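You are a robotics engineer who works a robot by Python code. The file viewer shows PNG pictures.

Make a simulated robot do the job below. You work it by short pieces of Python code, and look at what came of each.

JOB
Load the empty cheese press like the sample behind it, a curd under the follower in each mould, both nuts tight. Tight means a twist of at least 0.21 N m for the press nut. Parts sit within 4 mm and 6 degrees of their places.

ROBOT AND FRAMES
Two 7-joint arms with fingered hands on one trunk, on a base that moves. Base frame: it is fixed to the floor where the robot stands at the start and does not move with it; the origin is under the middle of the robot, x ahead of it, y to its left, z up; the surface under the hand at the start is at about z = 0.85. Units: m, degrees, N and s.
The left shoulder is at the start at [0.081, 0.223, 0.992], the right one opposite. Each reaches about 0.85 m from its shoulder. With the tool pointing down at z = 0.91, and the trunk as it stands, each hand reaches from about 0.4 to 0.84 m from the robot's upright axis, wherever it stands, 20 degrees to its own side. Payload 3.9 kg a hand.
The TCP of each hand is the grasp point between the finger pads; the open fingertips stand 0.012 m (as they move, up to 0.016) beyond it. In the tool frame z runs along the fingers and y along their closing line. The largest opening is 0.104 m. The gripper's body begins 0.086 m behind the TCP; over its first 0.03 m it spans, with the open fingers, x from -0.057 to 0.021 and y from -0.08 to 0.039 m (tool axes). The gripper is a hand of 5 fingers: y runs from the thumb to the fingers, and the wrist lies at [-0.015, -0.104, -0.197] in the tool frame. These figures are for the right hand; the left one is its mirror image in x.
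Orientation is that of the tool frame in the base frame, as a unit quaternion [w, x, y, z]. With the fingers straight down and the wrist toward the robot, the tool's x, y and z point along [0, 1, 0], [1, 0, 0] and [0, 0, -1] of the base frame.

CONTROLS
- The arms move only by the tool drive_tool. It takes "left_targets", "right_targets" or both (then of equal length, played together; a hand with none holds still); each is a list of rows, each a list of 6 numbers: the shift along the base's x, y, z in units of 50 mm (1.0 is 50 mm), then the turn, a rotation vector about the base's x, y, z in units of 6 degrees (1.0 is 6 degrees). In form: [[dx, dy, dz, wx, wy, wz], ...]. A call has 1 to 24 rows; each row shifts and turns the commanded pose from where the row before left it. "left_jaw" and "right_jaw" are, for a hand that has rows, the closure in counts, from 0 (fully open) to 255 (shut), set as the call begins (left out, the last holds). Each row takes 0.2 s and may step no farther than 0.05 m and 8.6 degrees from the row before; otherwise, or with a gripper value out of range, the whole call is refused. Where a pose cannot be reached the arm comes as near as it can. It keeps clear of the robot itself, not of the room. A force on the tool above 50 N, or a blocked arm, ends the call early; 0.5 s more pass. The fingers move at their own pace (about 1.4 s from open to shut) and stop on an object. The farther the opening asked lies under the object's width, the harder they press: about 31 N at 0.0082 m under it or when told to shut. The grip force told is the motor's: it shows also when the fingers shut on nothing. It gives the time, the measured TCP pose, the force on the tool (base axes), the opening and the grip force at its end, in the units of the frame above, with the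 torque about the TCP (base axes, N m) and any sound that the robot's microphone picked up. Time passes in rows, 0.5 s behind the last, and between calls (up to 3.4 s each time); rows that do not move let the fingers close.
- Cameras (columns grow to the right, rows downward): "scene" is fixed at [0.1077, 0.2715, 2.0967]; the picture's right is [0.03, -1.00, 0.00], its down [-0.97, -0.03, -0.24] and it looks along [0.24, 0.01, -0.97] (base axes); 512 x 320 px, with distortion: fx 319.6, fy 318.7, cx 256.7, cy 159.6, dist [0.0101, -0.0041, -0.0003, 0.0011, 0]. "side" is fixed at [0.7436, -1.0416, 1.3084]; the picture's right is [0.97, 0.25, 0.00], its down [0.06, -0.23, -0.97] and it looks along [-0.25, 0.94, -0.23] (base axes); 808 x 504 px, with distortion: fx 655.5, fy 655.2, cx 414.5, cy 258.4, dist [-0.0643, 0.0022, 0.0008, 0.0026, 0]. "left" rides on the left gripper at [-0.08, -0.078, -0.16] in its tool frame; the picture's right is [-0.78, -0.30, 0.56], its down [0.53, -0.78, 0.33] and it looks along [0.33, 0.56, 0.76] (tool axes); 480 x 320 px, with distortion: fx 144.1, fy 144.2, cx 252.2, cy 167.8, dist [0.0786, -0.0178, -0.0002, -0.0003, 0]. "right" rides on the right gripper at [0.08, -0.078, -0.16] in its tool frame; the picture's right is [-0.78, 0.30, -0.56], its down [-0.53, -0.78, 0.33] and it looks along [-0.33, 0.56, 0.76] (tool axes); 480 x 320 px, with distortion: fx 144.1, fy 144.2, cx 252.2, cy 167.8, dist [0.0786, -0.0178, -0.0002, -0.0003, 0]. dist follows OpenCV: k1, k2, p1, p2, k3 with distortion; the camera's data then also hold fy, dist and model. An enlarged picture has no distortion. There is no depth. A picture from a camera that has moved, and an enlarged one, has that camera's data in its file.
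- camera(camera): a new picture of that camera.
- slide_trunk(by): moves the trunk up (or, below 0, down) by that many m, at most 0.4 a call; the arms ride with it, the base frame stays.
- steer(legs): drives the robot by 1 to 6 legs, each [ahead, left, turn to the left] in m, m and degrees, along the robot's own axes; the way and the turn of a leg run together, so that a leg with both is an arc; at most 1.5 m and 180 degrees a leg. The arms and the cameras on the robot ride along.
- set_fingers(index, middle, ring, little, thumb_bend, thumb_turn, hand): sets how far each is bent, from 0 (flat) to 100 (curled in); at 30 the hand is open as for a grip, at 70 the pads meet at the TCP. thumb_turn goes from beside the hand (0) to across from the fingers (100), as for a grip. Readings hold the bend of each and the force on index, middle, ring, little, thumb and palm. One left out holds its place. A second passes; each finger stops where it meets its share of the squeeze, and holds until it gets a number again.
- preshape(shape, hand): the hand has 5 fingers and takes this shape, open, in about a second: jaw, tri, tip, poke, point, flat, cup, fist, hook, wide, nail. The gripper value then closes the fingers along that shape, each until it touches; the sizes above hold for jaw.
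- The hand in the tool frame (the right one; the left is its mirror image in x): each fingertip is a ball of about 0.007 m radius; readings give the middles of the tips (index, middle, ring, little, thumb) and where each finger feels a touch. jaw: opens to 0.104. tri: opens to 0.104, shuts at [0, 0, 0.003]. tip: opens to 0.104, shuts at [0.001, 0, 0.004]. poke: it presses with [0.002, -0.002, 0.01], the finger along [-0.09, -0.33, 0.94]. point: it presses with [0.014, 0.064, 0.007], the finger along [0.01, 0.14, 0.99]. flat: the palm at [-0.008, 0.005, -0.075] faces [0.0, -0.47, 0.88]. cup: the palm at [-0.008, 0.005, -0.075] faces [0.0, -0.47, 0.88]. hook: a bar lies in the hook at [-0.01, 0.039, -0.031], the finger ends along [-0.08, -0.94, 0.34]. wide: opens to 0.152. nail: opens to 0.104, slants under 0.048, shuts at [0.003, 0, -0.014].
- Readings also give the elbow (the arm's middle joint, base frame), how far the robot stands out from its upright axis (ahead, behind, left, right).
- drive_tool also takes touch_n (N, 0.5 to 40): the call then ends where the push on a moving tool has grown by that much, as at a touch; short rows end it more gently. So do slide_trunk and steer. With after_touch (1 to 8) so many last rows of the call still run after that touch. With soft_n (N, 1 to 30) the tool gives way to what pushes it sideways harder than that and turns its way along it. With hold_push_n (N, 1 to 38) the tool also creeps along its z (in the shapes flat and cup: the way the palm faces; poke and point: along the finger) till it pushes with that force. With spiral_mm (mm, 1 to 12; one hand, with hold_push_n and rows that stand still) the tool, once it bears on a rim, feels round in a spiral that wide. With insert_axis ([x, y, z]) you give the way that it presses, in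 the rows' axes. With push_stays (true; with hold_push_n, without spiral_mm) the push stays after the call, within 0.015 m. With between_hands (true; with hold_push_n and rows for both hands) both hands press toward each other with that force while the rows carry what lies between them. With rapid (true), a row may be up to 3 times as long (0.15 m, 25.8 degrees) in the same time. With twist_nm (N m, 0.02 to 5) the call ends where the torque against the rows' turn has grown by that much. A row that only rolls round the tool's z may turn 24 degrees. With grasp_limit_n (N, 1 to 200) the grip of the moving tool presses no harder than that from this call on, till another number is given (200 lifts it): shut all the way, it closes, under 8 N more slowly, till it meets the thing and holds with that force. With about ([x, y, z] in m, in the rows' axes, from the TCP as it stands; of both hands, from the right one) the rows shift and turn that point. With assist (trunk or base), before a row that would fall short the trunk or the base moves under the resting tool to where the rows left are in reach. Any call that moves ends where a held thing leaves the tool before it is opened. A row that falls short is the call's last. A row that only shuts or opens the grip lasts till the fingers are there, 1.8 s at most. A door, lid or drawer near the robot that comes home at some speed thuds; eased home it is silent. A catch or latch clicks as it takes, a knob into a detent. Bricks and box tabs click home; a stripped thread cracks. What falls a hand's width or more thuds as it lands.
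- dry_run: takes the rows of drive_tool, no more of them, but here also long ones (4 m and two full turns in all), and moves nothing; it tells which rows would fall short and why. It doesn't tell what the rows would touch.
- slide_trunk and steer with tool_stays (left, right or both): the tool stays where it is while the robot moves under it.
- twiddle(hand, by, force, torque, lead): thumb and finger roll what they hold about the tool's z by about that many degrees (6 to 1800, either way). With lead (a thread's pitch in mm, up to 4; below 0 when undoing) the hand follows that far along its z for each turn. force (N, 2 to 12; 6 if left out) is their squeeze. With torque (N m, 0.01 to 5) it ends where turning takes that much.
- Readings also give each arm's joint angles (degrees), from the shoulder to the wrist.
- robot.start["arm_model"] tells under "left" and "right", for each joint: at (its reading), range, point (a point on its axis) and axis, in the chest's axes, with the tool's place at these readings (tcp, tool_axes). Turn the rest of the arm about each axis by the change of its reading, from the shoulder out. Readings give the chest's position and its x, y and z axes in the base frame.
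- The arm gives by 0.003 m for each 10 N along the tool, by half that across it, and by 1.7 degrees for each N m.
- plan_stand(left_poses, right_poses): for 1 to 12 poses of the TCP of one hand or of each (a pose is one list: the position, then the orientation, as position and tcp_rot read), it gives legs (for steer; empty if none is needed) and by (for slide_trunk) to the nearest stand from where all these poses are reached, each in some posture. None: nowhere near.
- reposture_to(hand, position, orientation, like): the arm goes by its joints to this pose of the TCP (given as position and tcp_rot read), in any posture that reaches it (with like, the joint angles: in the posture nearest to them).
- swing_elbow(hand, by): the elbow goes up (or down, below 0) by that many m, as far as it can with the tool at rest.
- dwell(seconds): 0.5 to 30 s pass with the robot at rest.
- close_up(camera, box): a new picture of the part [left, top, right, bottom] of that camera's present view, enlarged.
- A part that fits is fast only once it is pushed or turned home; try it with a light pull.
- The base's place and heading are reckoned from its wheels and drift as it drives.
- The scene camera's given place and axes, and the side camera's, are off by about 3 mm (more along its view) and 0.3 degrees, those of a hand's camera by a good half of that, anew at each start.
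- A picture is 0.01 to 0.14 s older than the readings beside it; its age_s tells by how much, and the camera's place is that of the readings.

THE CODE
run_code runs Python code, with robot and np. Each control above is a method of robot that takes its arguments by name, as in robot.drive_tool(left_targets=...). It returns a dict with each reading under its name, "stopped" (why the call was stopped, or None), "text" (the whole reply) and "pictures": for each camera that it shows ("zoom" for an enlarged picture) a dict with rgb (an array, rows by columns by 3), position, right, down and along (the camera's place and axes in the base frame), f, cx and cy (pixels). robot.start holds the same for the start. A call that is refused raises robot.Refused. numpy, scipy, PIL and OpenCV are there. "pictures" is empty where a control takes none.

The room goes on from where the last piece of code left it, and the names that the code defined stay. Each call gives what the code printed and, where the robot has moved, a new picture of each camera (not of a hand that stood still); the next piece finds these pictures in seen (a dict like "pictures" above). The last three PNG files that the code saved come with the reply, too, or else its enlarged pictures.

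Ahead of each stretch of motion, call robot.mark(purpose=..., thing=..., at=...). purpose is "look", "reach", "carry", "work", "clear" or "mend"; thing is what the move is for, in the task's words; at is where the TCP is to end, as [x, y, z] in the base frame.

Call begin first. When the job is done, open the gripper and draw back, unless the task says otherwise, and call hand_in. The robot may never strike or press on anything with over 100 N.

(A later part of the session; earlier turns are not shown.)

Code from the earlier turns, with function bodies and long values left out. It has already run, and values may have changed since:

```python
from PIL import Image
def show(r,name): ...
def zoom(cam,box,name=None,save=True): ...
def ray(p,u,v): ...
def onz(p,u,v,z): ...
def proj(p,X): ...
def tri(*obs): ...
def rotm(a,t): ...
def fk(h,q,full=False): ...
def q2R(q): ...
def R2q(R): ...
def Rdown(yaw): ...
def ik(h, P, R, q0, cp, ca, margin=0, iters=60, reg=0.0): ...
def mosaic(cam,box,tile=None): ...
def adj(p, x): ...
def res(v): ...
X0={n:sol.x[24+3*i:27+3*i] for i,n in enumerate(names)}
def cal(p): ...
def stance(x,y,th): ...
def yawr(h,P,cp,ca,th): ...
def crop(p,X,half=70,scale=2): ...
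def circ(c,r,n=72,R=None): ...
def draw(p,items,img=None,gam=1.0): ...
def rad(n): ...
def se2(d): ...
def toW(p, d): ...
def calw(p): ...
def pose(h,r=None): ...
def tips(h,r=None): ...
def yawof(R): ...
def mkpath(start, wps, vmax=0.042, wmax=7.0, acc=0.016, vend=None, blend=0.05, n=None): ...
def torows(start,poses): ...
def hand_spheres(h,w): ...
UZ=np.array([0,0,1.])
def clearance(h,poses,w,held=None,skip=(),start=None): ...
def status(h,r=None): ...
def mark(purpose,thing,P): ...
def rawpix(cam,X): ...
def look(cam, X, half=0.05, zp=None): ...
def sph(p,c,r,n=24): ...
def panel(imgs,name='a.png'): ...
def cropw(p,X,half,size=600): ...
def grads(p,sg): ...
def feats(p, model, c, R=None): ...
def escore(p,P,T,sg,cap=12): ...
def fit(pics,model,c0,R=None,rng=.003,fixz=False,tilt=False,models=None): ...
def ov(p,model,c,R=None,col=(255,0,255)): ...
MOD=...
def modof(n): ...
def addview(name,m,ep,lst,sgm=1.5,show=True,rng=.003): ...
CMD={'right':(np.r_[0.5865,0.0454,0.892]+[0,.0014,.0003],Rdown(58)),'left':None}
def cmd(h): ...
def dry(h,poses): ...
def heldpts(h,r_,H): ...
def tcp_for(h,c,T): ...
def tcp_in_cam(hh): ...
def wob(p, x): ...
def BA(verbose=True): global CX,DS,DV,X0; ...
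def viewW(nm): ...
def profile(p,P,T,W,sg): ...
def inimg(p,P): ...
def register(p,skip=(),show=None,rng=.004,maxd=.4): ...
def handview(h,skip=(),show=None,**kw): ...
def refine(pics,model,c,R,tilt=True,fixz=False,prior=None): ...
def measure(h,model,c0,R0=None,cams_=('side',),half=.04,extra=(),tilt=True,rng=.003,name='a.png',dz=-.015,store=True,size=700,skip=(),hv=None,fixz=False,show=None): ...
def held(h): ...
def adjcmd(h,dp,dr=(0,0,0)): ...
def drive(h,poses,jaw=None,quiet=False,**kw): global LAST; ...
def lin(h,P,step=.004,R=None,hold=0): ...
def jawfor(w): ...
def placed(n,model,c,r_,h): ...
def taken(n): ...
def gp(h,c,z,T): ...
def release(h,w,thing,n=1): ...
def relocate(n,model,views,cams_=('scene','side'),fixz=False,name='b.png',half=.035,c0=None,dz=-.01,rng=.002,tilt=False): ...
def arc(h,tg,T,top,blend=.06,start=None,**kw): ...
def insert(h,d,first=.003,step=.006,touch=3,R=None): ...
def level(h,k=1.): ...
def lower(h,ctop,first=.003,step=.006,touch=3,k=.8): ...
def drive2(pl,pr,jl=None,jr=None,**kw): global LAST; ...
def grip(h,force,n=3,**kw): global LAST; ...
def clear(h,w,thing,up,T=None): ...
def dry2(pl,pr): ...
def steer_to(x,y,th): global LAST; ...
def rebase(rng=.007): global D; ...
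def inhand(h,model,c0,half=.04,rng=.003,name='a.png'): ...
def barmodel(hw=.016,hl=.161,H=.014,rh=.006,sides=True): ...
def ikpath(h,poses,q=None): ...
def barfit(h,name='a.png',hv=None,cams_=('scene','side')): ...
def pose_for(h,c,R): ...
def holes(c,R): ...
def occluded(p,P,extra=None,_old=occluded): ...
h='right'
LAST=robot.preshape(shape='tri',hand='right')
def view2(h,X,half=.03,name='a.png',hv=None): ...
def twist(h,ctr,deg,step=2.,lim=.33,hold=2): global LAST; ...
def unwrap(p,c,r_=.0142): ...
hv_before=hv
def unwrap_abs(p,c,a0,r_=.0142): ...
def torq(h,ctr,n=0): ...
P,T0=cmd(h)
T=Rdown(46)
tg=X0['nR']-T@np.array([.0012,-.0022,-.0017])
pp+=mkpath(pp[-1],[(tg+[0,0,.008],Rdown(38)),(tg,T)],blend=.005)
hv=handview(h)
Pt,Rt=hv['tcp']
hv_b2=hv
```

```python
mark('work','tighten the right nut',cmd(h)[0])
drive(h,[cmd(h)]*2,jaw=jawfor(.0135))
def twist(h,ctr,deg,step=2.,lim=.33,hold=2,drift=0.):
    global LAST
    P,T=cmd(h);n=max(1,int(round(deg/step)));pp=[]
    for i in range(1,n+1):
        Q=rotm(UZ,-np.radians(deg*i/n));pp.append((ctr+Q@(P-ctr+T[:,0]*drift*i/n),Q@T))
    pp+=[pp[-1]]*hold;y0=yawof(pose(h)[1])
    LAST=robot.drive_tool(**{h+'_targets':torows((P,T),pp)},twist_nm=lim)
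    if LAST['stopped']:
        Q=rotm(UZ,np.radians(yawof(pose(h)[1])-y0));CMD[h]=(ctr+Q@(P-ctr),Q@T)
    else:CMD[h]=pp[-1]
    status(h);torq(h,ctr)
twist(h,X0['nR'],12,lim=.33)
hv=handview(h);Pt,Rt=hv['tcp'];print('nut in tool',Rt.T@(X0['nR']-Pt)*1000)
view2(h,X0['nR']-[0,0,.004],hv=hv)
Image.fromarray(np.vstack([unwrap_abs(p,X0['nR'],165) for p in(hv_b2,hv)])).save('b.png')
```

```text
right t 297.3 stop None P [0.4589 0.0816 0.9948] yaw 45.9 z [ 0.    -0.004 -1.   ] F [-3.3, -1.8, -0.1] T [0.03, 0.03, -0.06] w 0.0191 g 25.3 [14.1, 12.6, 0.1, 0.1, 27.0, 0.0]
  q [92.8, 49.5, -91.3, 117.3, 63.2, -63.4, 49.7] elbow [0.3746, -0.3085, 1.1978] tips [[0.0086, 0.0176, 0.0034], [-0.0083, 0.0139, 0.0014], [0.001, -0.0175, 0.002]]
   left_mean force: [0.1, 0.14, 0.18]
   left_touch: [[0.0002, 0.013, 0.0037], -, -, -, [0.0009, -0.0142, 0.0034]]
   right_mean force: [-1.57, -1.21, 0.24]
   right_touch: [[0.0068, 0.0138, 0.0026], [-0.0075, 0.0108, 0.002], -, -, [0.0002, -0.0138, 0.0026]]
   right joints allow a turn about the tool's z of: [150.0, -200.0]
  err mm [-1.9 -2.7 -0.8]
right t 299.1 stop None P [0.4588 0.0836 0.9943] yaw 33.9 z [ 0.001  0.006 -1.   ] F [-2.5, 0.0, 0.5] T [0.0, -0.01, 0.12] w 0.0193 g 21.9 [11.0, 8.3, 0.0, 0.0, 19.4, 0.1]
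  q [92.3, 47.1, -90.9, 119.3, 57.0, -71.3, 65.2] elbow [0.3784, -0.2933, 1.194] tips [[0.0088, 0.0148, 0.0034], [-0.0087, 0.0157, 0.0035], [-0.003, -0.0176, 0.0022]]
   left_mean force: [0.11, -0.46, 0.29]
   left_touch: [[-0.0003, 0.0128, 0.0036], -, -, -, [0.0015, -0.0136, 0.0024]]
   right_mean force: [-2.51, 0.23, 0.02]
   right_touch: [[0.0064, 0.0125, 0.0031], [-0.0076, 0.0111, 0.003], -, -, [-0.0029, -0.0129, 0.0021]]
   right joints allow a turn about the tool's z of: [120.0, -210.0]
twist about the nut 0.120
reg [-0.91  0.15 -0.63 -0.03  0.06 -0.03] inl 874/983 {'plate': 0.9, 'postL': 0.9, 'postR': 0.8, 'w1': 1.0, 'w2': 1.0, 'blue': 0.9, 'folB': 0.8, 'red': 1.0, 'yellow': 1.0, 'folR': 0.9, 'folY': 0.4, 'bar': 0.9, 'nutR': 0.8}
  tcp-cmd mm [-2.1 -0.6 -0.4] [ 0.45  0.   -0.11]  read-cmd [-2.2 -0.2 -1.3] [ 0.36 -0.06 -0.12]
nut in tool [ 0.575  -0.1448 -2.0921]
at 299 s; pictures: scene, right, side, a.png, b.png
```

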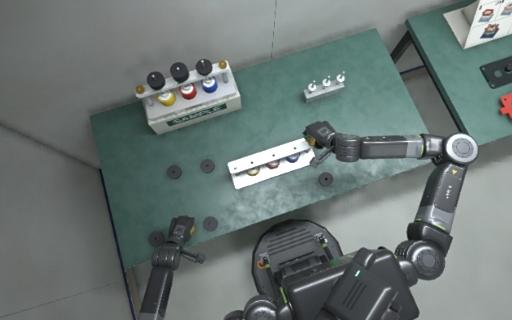

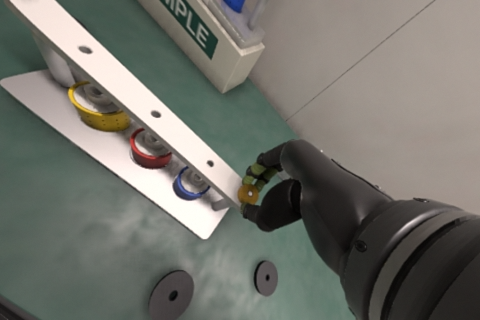

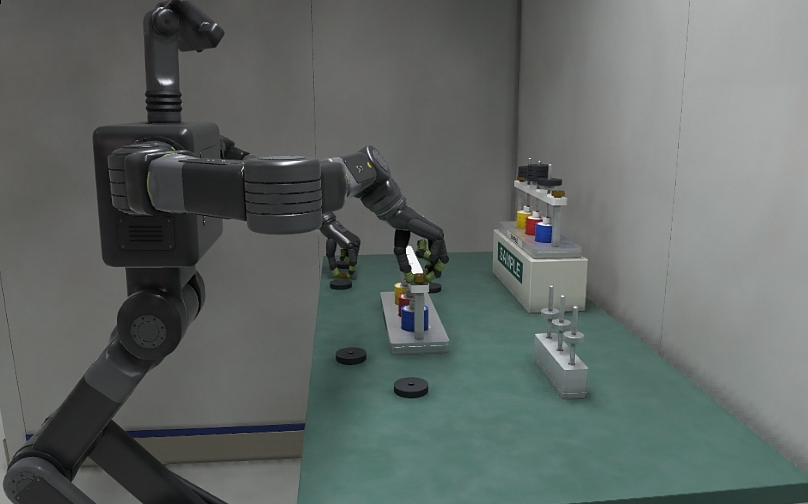

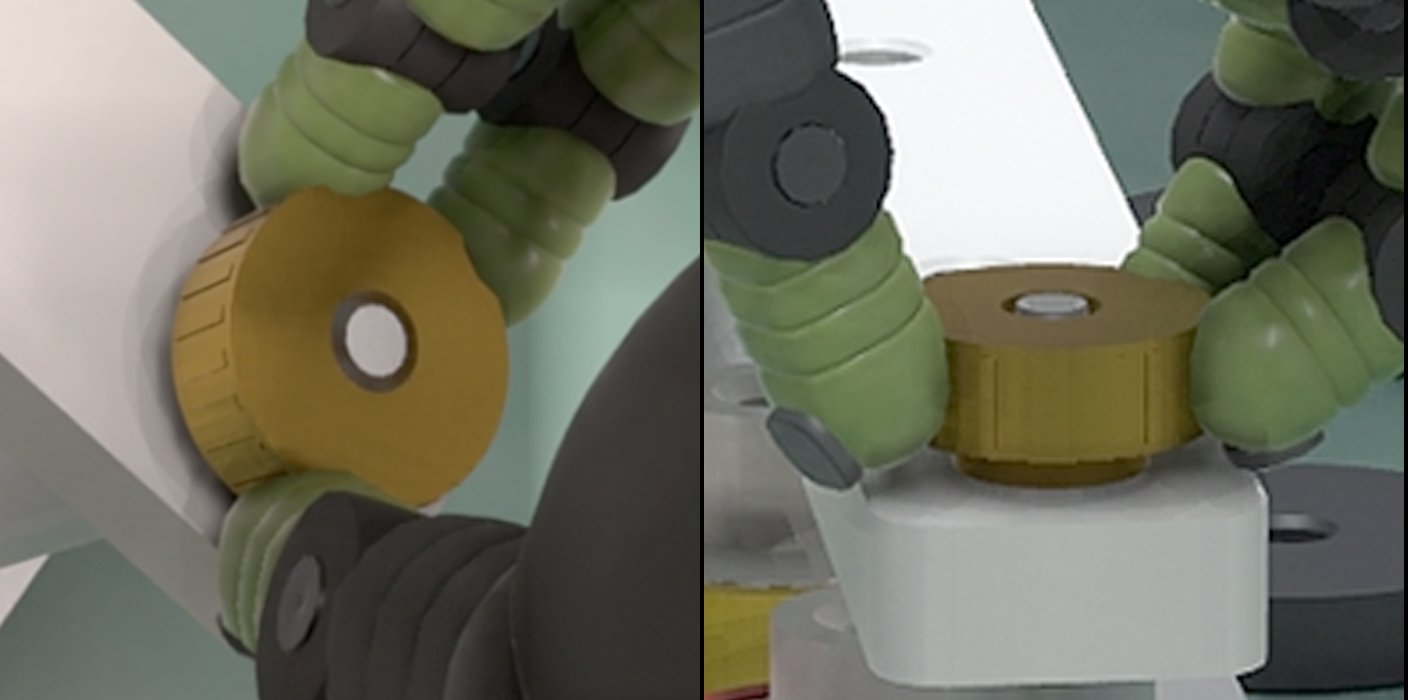

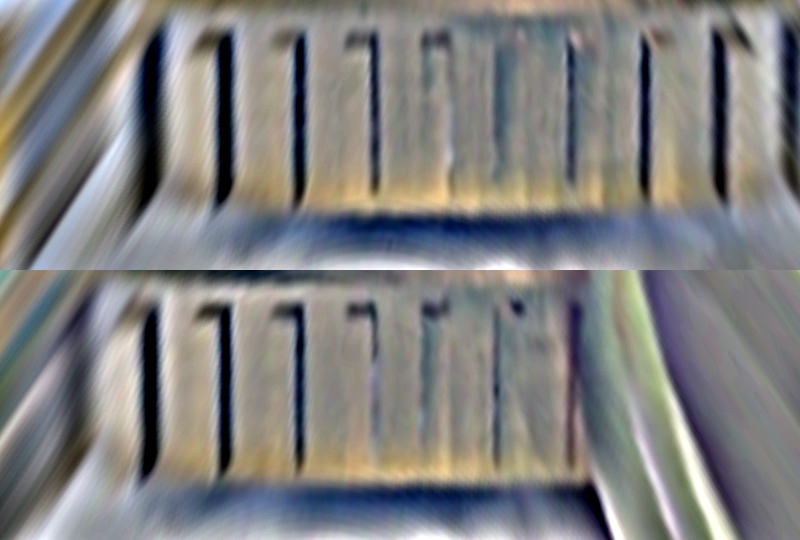

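```python
drive(h,[cmd(h)]*1,jaw=jawfor(.0097))
twist(h,X0['nR'],12,lim=.22,drift=-.0005)
hv=handview(h);Pt,Rt=hv['tcp'];print('nut in tool',Rt.T@(X0['nR']-Pt)*1000)
view2(h,X0['nR']-[0,0,.004],hv=hv)
Image.fromarray(np.vstack([unwrap_abs(p,X0['nR'],165) for p in(hv_b2,hv)])).save('b.png')
```

```text
right t 299.8 stop None P [0.4599 0.0832 0.9946] yaw 33.9 z [ 0.003  0.005 -1.   ] F [-0.4, -1.3, 1.3] T [0.02, -0.06, 0.0] w 0.0152 g 27.3 [14.8, 14.1, 0.1, 0.0, 28.5, 0.0]
  q [92.3, 47.2, -90.9, 119.2, 57.0, -71.4, 65.1] elbow [0.3756, -0.2949, 1.1922] tips [[0.0119, 0.0138, 0.0036], [-0.0079, 0.0154, 0.0024], [-0.0016, -0.0181, 0.0017]]
   left_mean force: [-0.23, 0.2, -0.04]
   left_touch: [[0.0006, 0.0137, 0.0041], -, -, -, [0.0015, -0.0133, 0.0033]]
   right_mean force: [-2.17, -0.49, 0.67]
   right_touch: [[0.0083, 0.0107, 0.0041], [-0.0068, 0.011, 0.0028], -, -, [-0.0014, -0.0144, 0.0035]]
   right joints allow a turn about the tool's z of: [120.0, -210.0]
  err mm [-1.1 -0.6 -1. ]
right t 301.8 stop stopped in row 4 (right hand): the torque grew by the amount asked; the commanded pose is now the measured one P [0.4595 0.0837 0.9949] yaw 27.7 z [ 0.003  0.005 -1.   ] F [-2.2, 0.4, 1.7] T [0.03, -0.01, 0.2] w 0.0158 g 21.4 [15.1, 10.5, 0.0, 0.0, 23.1, 0.1]
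  q [92.2, 45.4, -90.7, 119.7, 55.0, -76.2, 72.2] elbow [0.3782, -0.2862, 1.1919] tips [[0.0088, 0.0153, 0.0037], [-0.0084, 0.0153, 0.0035], [-0.0012, -0.0173, 0.0033]]
   left_touch: [[-0.0005, 0.0128, 0.0043], -, -, -, [0.0007, -0.0137, 0.0022]]
   right_touch: [[0.0067, 0.0124, 0.0043], [-0.007, 0.0107, 0.0041], -, -, [-0.0008, -0.0144, 0.0026]]
   right joints allow a turn about the tool's z of: [140.0, -220.0]
   stopped in row 4 (right hand): the torque grew by the amount asked; the commanded pose is now the measured one
twist about the nut 0.201
reg [-1.23  0.97 -0.06  0.01 -0.09  0.04] inl 798/898 {'plate': 0.9, 'postL': 1.0, 'postR': 0.8, 'w1': 1.0, 'w2': 1.0, 'blue': 0.9, 'folB': 0.8, 'red': 1.0, 'yellow': 1.0, 'folR': 0.9, 'folY': 0.4, 'bar': 0.9, 'nutR': 0.9}
  tcp-cmd mm [-1.5 -0.9  0.2] [ 0.34 -0.24 -0.11]  read-cmd [-1.5  0.2 -0.7] [ 0.29 -0.18 -0.12]
nut in tool [ 1.3258 -0.4524 -1.498 ]
at 302 s; pictures: scene, right, side, a.png, b.png
```

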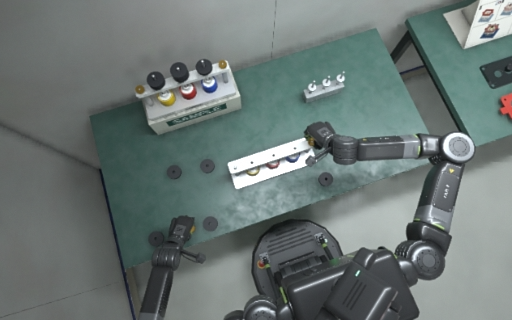

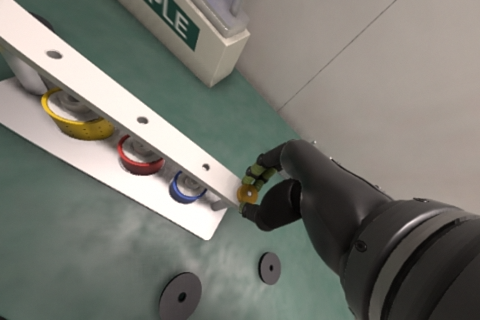

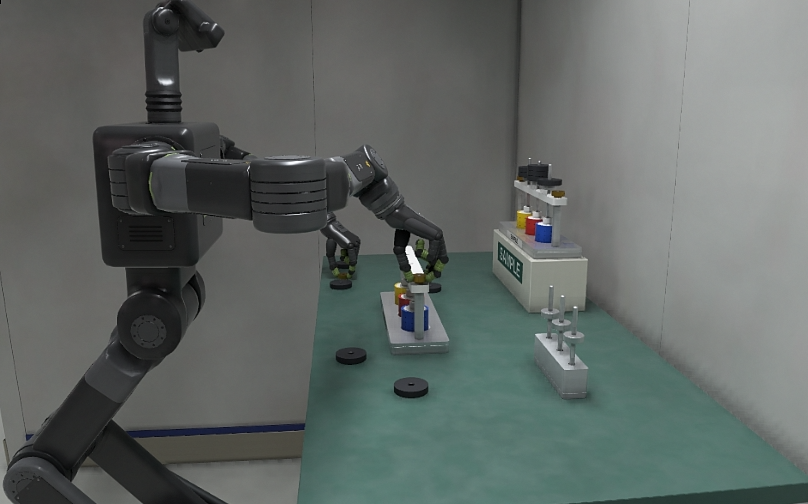

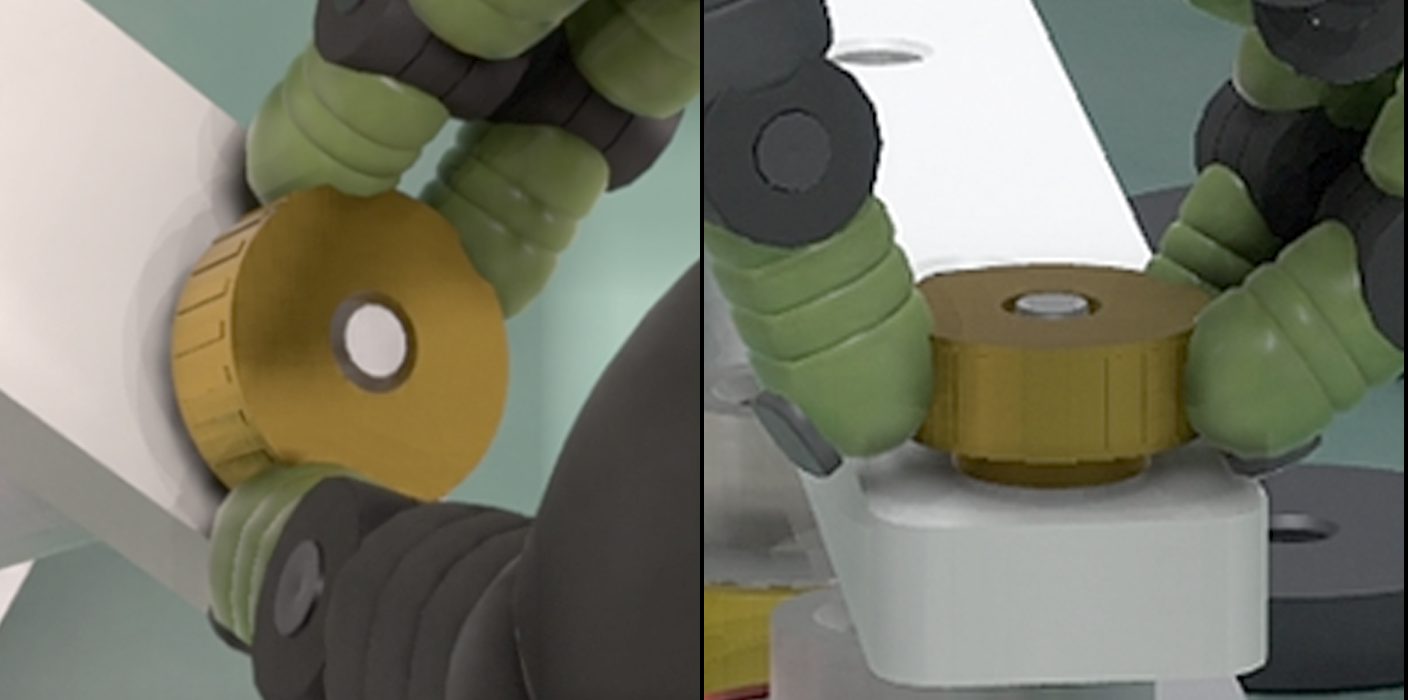

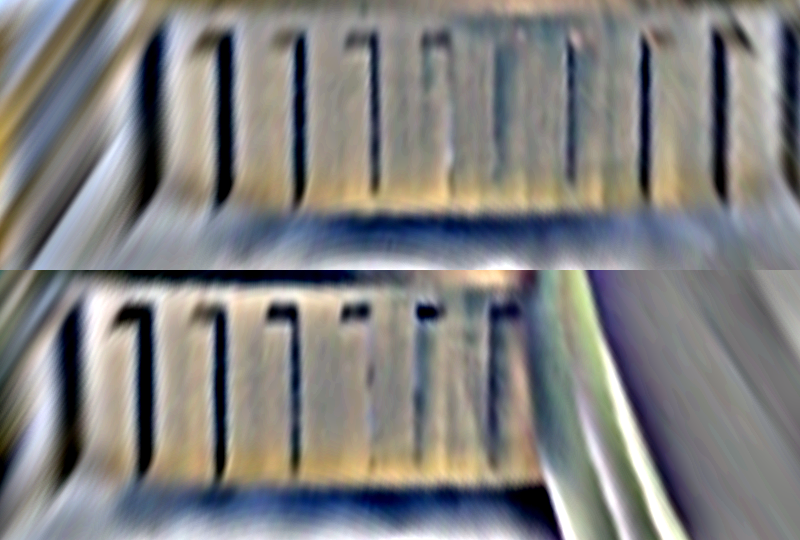

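```python
twist(h,X0['nR'],8,step=1.6,lim=.15,drift=-.0003)
hv=handview(h);Pt,Rt=hv['tcp'];print('nut in tool',Rt.T@(X0['nR']-Pt)*1000)
view2(h,X0['nR']-[0,0,.004],hv=hv)
Image.fromarray(np.vstack([unwrap_abs(p,X0['nR'],165) for p in(hv_b2,hv)])).save('b.png')
```

```text
right t 304.8 stop None P [0.4608 0.0799 0.9945] yaw 19.6 z [ 0.007  0.003 -1.   ] F [-0.2, -6.4, 1.7] T [0.0, -0.04, 0.16] w 0.0159 g 23.6 [15.5, 9.0, 0.0, 0.1, 23.9, 0.0]
  q [92.0, 43.3, -90.5, 119.7, 53.3, -82.5, 80.6] elbow [0.384, -0.2709, 1.1926] tips [[0.0092, 0.0176, 0.004], [-0.0089, 0.011, 0.0023], [0.0033, -0.0184, 0.0027]]
   left_mean force: [-0.06, -0.1, 0.03]
   left_touch: [[-0.0002, 0.0135, 0.0037], -, -, -, [0.0009, -0.014, 0.0029]]
   right_mean force: [-0.44, -2.72, 1.23]
   right_touch: [[0.0086, 0.0131, 0.0034], [-0.0063, 0.0084, 0.0019], -, -, [0.0042, -0.0138, 0.0031]]
   right joints allow a turn about the tool's z of: [110.0, -230.0]
twist about the nut 0.152
reg [-1.03  0.15  0.34  0.04 -0.04  0.04] inl 658/727 {'plate': 1.0, 'postR': 0.7, 'w1': 1.0, 'w2': 1.0, 'blue': 0.9, 'folB': 0.9, 'red': 1.0, 'yellow': 1.0, 'folR': 0.9, 'folY': 0.6, 'bar': 0.9, 'nutR': 0.9}
  tcp-cmd mm [-0.4 -3.8 -0.1] [ 0.21 -0.38 -0.21]  read-cmd [-0.2 -3.  -1.1] [ 0.15 -0.38 -0.23]
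nut in tool [ 4.9192 -0.5451 -1.7951]
at 305 s; pictures: scene, right, side, a.png, b.png
```

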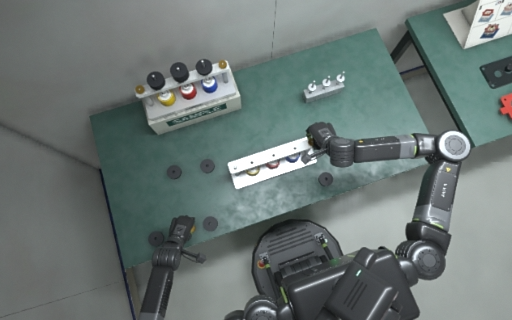

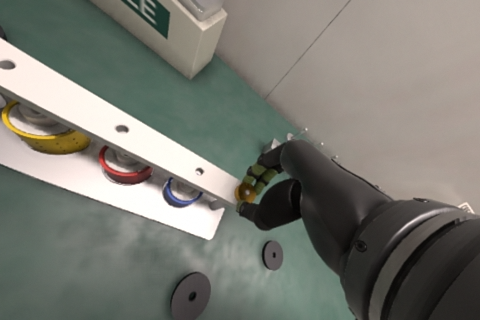

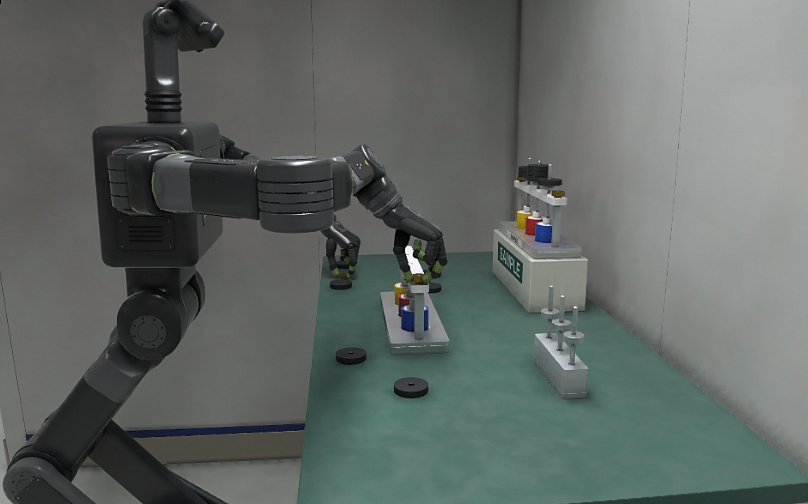

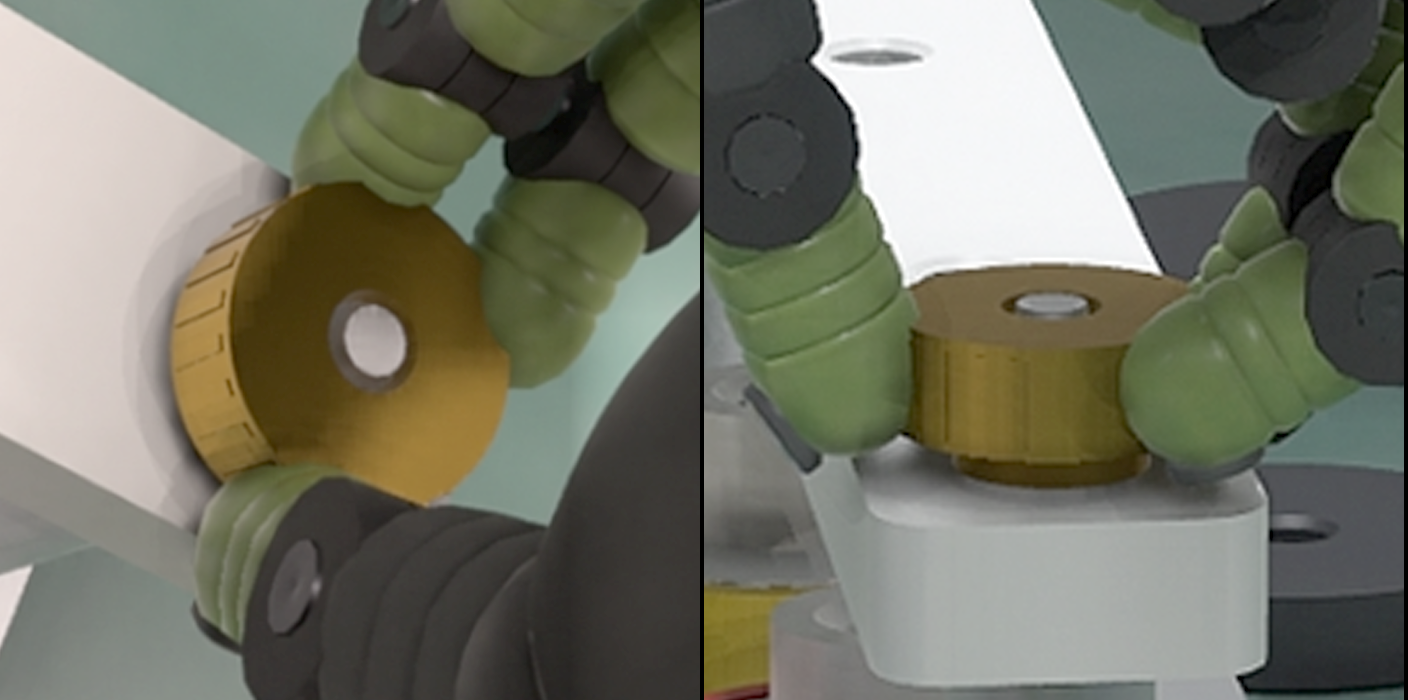

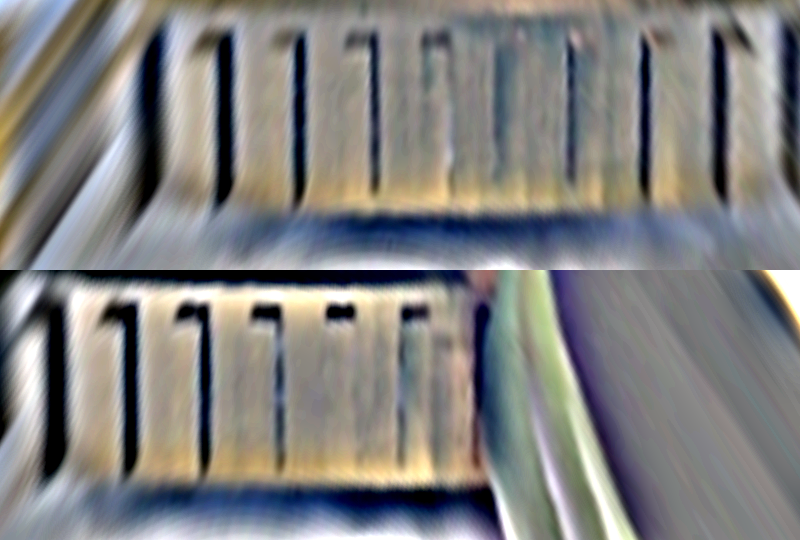

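```python
Pt,Rt=hv['tcp'];P,T0=cmd(h)
mark('mend','regrip the right nut with the full squeeze',P)
CMD[h]=(P+(Pt-P)*[.6,.6,0],T0);P,T0=cmd(h)
T=Rdown(40);tg=X0['nR']-T@np.array([.0003,-.0008,-.0017])
drive(h,[(P,T0)]+mkpath((P,T0),[(tg,T)],n=4),jaw=jawfor(.036))
hv=handview(h);Pt,Rt=hv['tcp'];print('nut in tool',Rt.T@(X0['nR']-Pt)*1000);hv_b3=hv
view2(h,X0['nR']-[0,0,.004],hv=hv)
```

```text
right t 307.6 stop None P [0.4576 0.0857 0.9945] yaw 39.5 z [-0.     0.009 -1.   ] F [0.0, 0.2, 0.1] T [0.0, 0.01, 0.01] w 0.0349 g 0.1 [0.0, 0.1, 0.0, 0.0, 0.1, 0.0]
  q [91.0, 48.1, -89.2, 118.6, 59.2, -68.3, 58.0] elbow [0.377, -0.2978, 1.1881] tips [[0.0091, 0.0243, 0.0041], [-0.0086, 0.0251, 0.0039], [0.0001, -0.0261, 0.0029]]
   left_touch: [[0.0008, 0.0129, 0.0036], -, -, -, [0.001, -0.0138, 0.0027]]
   right joints allow a turn about the tool's z of: [130.0, -210.0]
  err mm [-1.6  1.8 -1.1]
reg [-0.67  0.83  1.28  0.02 -0.08  0.04] inl 947/1079 {'plate': 1.0, 'postL': 0.8, 'postR': 0.8, 'w1': 1.0, 'w2': 1.0, 'blue': 1.0, 'folB': 0.8, 'red': 1.0, 'yellow': 1.0, 'folR': 0.8, 'folY': 0.3, 'bar': 0.9, 'nutR': 1.0}
  tcp-cmd mm [-0.7  1.3  0.4] [ 0.53  0.12 -0.47]  read-cmd [-1.6  1.8 -1.1] [ 0.51  0.02 -0.48]
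nut in tool [-1.1763 -1.1049 -1.3239]
at 308 s; pictures: scene, right, side, a.png
```

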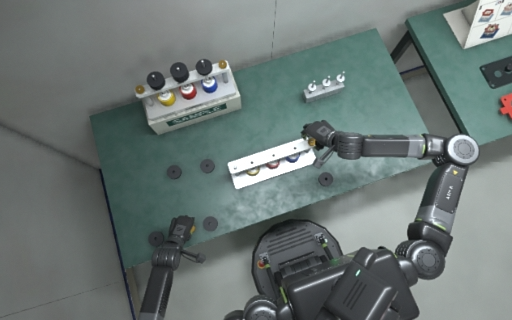

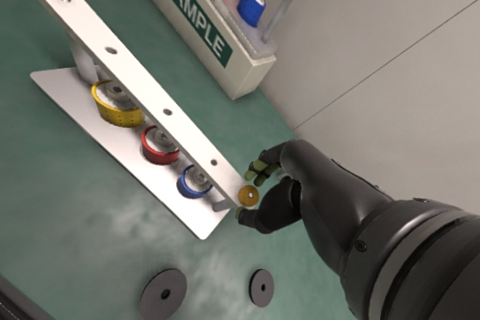

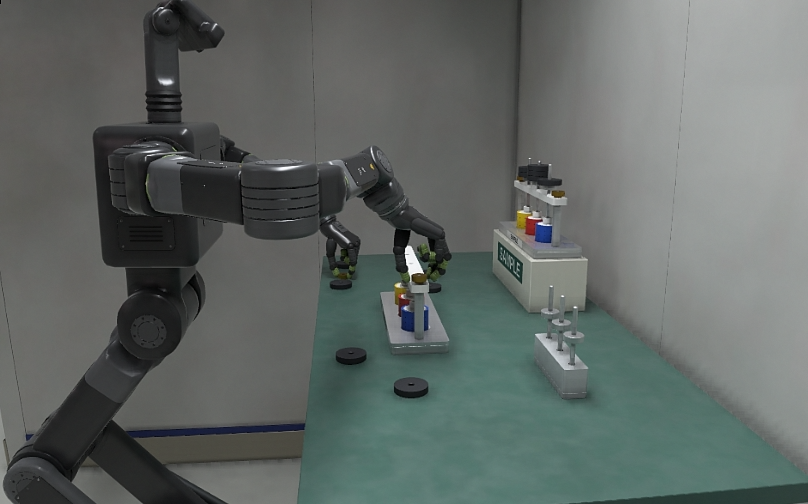

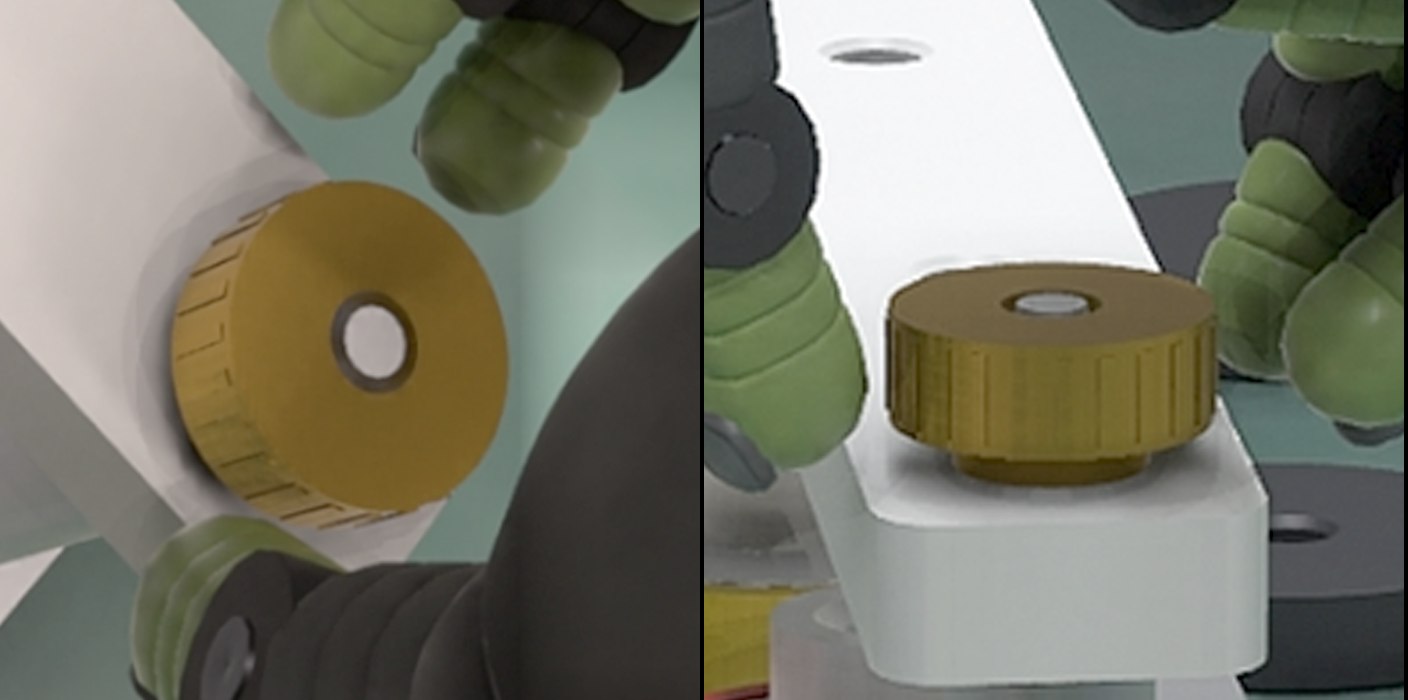

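```python
h='right'
P,T=cmd(h);print(P,yawof(T))
tg=P-T[:,0]*.0013+[0,0,-.0004]
mark('work','right nut',tg)
drive(h,[(tg,T)],quiet=True)
r=grip(h,200,n=3)
torq(h,X0['nR'])
```

```text
[0.4592 0.0839 0.9956] 40.00000000000001
right t 310.0 stop None P [0.4593 0.084  0.9943] yaw 39.8 z [-0.     0.009 -1.   ] F [-1.1, -2.4, 0.0] T [0.03, 0.01, -0.1] w 0.0151 g 30.7 [14.7, 12.8, 0.0, 0.1, 29.5, 0.1]
  q [90.9, 48.4, -89.2, 118.6, 59.2, -68.0, 57.6] elbow [0.3738, -0.2983, 1.1899] tips [[0.0108, 0.0138, 0.0043], [-0.0089, 0.0146, 0.0032], [0.0017, -0.0179, 0.0025]]
   left_mean force: [-0.15, -0.12, 0.06]
   left_touch: [[0.0003, 0.0131, 0.0037], -, -, -, [0.0009, -0.0145, 0.003]]
   right_mean force: [-0.22, -0.5, 0.17]
   right_touch: [[0.0084, 0.011, 0.0056], [-0.0074, 0.0123, 0.0028], -, -, [0.0012, -0.0142, 0.0028]]
   right joints allow a turn about the tool's z of: [130.0, -210.0]
twist about the nut -0.100
at 310 s; pictures: scene, right, side
```

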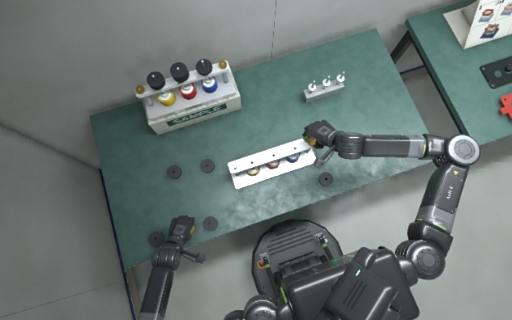

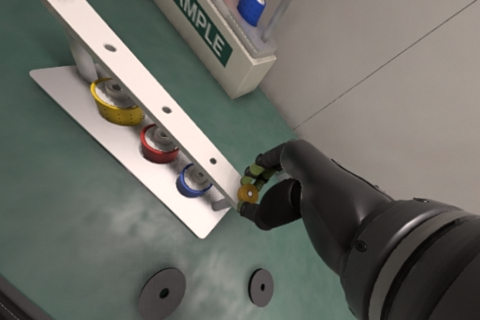

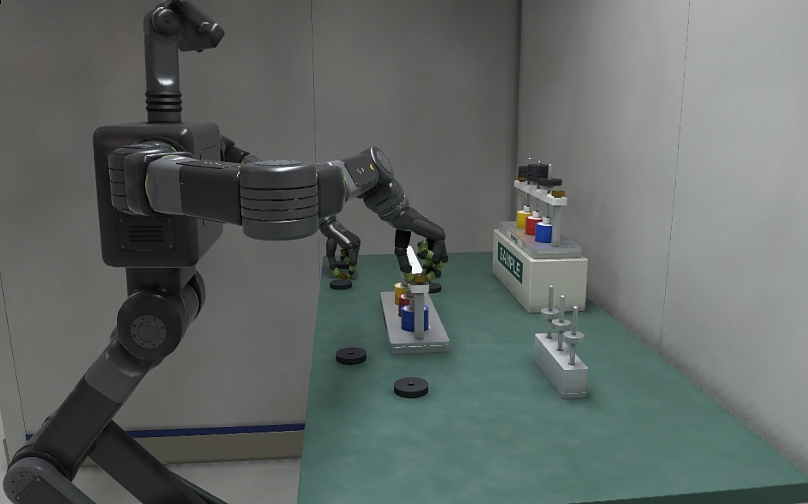

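```python
import inspect
print(LAST['text'])
hv_b4=handview('right')
print(hv_b4['tcp'])
```

```text
time_s: 310.0
left_position: [0.1477, 0.5167, 0.8633]
left_tcp_rot: [0.0, 0.757, 0.654, -0.001]
left_contact_force: [-0.5, 0.8, -0.4]
left_mean force: [-0.15, -0.12, 0.06]
left_ft_torque: [0.02, 0.03, -0.01]
left_grip_width: 0.0203
left_grasp_force: 8.6
left_shape: tip
left_bend: [61.0, 100.0, 100.0, 100.0, 62.0, 100.0]
left_finger forces: [8.3, 0.0, 0.0, 0.0, 8.3, 0.0]
left_fingertips: [[0.0005, 0.0176, 0.0038], [0.0078, -0.0015, -0.0581], [0.0247, -0.0045, -0.0663], [0.0369, -0.0049, -0.0713], [-0.0003, -0.0206, 0.0035]]
left_touch: [[0.0003, 0.0131, 0.0037], -, -, -, [0.0009, -0.0145, 0.003]]
left_joint angles: [92.2, 99.4, -116.9, 120.6, 81.7, -31.0, -9.1]
left_elbow: [-0.2316, 0.543, 1.1815]
right_position: [0.4604, 0.0829, 0.9943]
right_tcp_rot: [-0.002, 0.427, 0.904, 0.004]
right_contact_force: [-1.1, -2.4, 0.0]
right_mean force: [-0.22, -0.5, 0.17]
right_ft_torque: [0.03, 0.01, -0.1]
right_grip_width: 0.0151
right_grasp_force: 30.7
right_shape: tri
right_bend: [64.0, 65.0, 100.0, 100.0, 62.0, 100.0]
right_finger forces: [14.7, 12.8, 0.0, 0.1, 29.5, 0.1]
right_fingertips: [[0.0108, 0.0138, 0.0043], [-0.0089, 0.0146, 0.0032], [-0.024, -0.0066, -0.0642], [-0.0351, -0.0069, -0.0687], [0.0017, -0.0179, 0.0025]]
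right_touch: [[0.0084, 0.011, 0.0056], [-0.0074, 0.0123, 0.0028], -, -, [0.0012, -0.0142, 0.0028]]
right_joint angles: [90.9, 48.4, -89.2, 118.6, 59.2, -68.0, 57.6]
right_elbow: [0.3738, -0.2983, 1.1899]
right joints allow a turn about the tool's z of: [130.0, -210.0]
trunk travel left (down, up): [-0.306, 0.085]
robot x, y, heading: [-0.0225, 0.0404, 20.8]
stands out: [0.523, 0.364, 0.615, 0.517]
chest position: [-0.0413, 0.0302, 1.1916]
chest axes: [[0.9351, 0.3534, -0.0275], [-0.3535, 0.9354, -0.0008], [0.0254, 0.0105, 0.9996]]
reg [-2.13  1.32 -0.36  0.04  0.11  0.11] inl 892/1014 {'plate': 1.0, 'postL': 0.8, 'postR': 0.8, 'w1': 1.0, 'w2': 1.0, 'blue': 0.9, 'folB': 0.8, 'red': 1.0, 'yellow': 1.0, 'folR': 0.8, 'folY': 0.4, 'bar': 0.9, 'nutR': 0.9}
  tcp-cmd mm [-0.8  0.4 -0.1] [ 0.53  0.14 -0.3 ]  read-cmd [-0.8  1.1 -0.9] [ 0.51  0.02 -0.22]
(array([0.4593, 0.0832, 0.9951]), array([[-0.6387,  0.7694, -0.0025],
       [ 0.7693,  0.6388,  0.0093],
       [ 0.0087,  0.004 , -1.    ]]))
at 310 s; pictures: 2477_zoom.png, 2478_zoom.png, 2479_zoom.png
```

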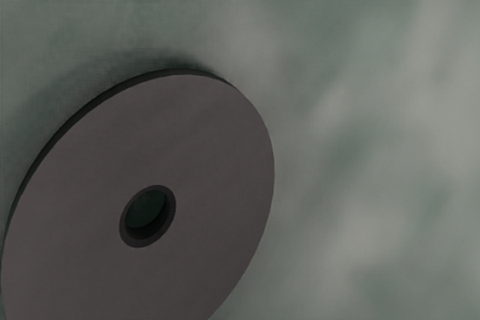

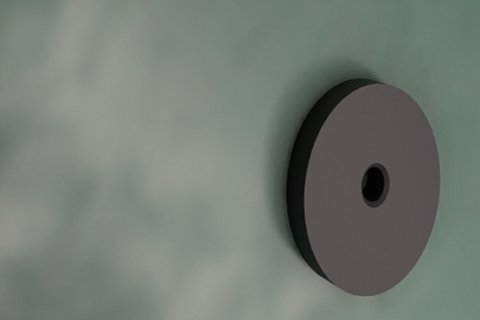

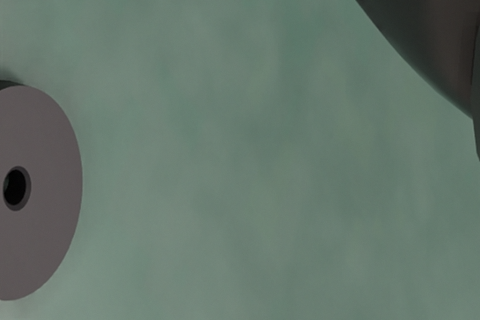

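```python
twist('right',X0['nR'],18,step=3,lim=.38)
print(LAST['right_touch'],LAST['right_grip_width'])
```

```text
right t 312.1 stop None P [0.4597 0.0811 0.9945] yaw 21.8 z [ 0.008  0.004 -1.   ] F [2.2, -9.9, -0.8] T [0.03, -0.01, 0.0] w 0.0146 g 31.4 [17.0, 11.0, 0.1, 0.0, 28.0, 0.1]
  q [92.5, 43.8, -90.4, 119.9, 54.0, -80.9, 78.4] elbow [0.3851, -0.2748, 1.1919] tips [[0.0077, 0.0162, 0.0041], [-0.0087, 0.0119, 0.0018], [0.0004, -0.0182, 0.0026]]
   left_mean force: [-0.03, -0.04, 0.12]
   left_touch: [[0.0001, 0.0133, 0.0035], -, -, -, [0.0008, -0.0137, 0.0033]]
   right_mean force: [-0.45, -1.72, 0.15]
   right_touch: [[0.0084, 0.0118, 0.0044], [-0.0059, 0.0097, 0.0021], -, -, [0.0013, -0.0146, 0.0029]]
   right joints allow a turn about the tool's z of: [110.0, -220.0]
twist about the nut -0.003
[[0.0084, 0.0118, 0.0044], [-0.0059, 0.0097, 0.0021], None, None, [0.0013, -0.0146, 0.0029]] 0.0146
at 312 s; pictures: scene, right, side
```

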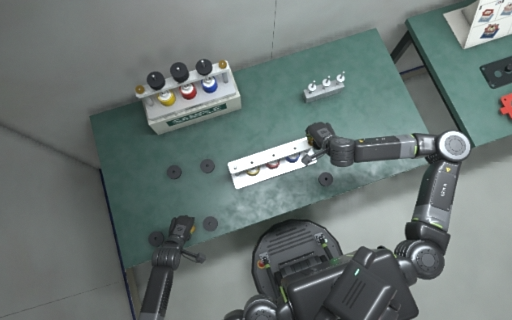

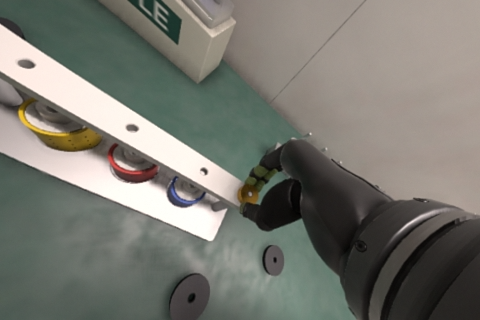

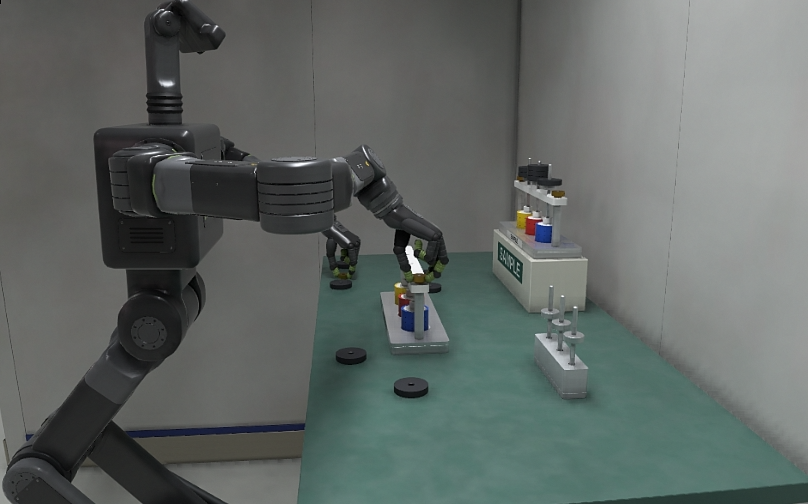

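```python
hv_b5=handview('right')
print(hv_b5['tcp'])
for i in range(6):
    r=robot.camera(camera='right')
    print(r.get('time_s'),r.get('right_ft_torque'),r.get('right_contact_force'),r.get('right_finger forces'),r.get('right_grip_width'))
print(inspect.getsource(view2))
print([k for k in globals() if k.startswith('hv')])
```

```text
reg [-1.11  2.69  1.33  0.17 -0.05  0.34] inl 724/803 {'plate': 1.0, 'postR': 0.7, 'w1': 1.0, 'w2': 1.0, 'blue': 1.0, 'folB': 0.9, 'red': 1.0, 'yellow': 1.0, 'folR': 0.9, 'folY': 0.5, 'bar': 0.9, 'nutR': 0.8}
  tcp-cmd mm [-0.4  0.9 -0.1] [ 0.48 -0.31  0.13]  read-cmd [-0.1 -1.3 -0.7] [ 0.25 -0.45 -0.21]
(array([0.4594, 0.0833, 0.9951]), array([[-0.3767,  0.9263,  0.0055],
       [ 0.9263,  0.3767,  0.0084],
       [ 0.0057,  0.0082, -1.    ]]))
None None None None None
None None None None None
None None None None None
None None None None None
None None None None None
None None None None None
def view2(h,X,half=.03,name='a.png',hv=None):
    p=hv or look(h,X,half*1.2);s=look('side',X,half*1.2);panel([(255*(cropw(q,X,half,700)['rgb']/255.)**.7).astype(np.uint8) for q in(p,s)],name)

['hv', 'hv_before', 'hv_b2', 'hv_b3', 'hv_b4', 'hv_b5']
at 312 s; pictures: 2514_zoom.png, 2515_zoom.png, 2516_zoom.png
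```

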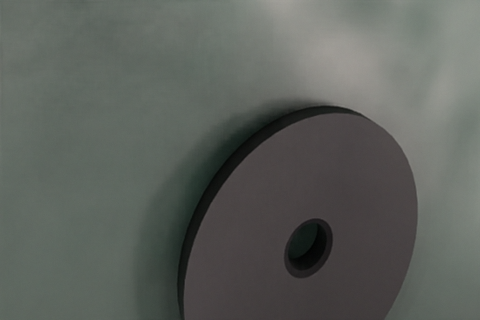

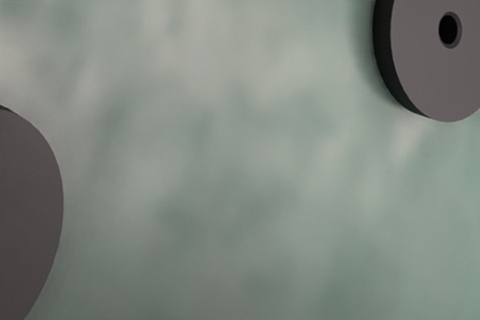

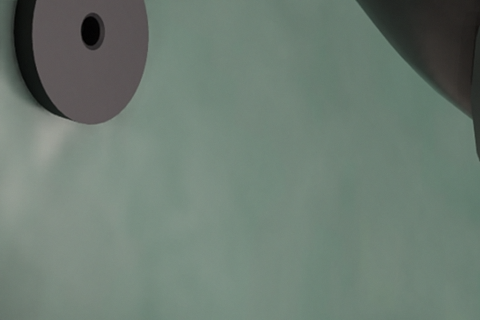

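```python
ims=[]
for v in (hv_b3,hv_b4,hv_b5):
    c,R,s=fit([v],MOD['nut'],X0['nR'],None,tilt=False,rng=.002,fixz=True);c,R=refine([v],MOD['nut'],c,R,False,True)
    d=v['position']-c;a=np.degrees(np.arctan2(d[1],d[0]));print(c,a)
    ims.append((c,a))
a0=ims[1][1]
U=[unwrap_abs(v,c,a0-10) for v,(c,a) in zip((hv_b3,hv_b4,hv_b5),ims)]
from PIL import Image
Image.fromarray(np.vstack(U)).save('u.png')
panel([(255*(cropw(q,X0['nR']+[0,0,-.005],.03,600)['rgb']/255.)**.7).astype(np.uint8) for q in(hv_b4,hv_b5,look('side',X0['nR'],.04))],'a.png')
```

```text
[0.4584 0.0836 0.9973] 173.92010041880215
[0.4583 0.0835 0.9973] 175.0104239057612
[0.4582 0.0836 0.9973] 157.31127043554773
at 312 s; pictures: u.png, a.png
```

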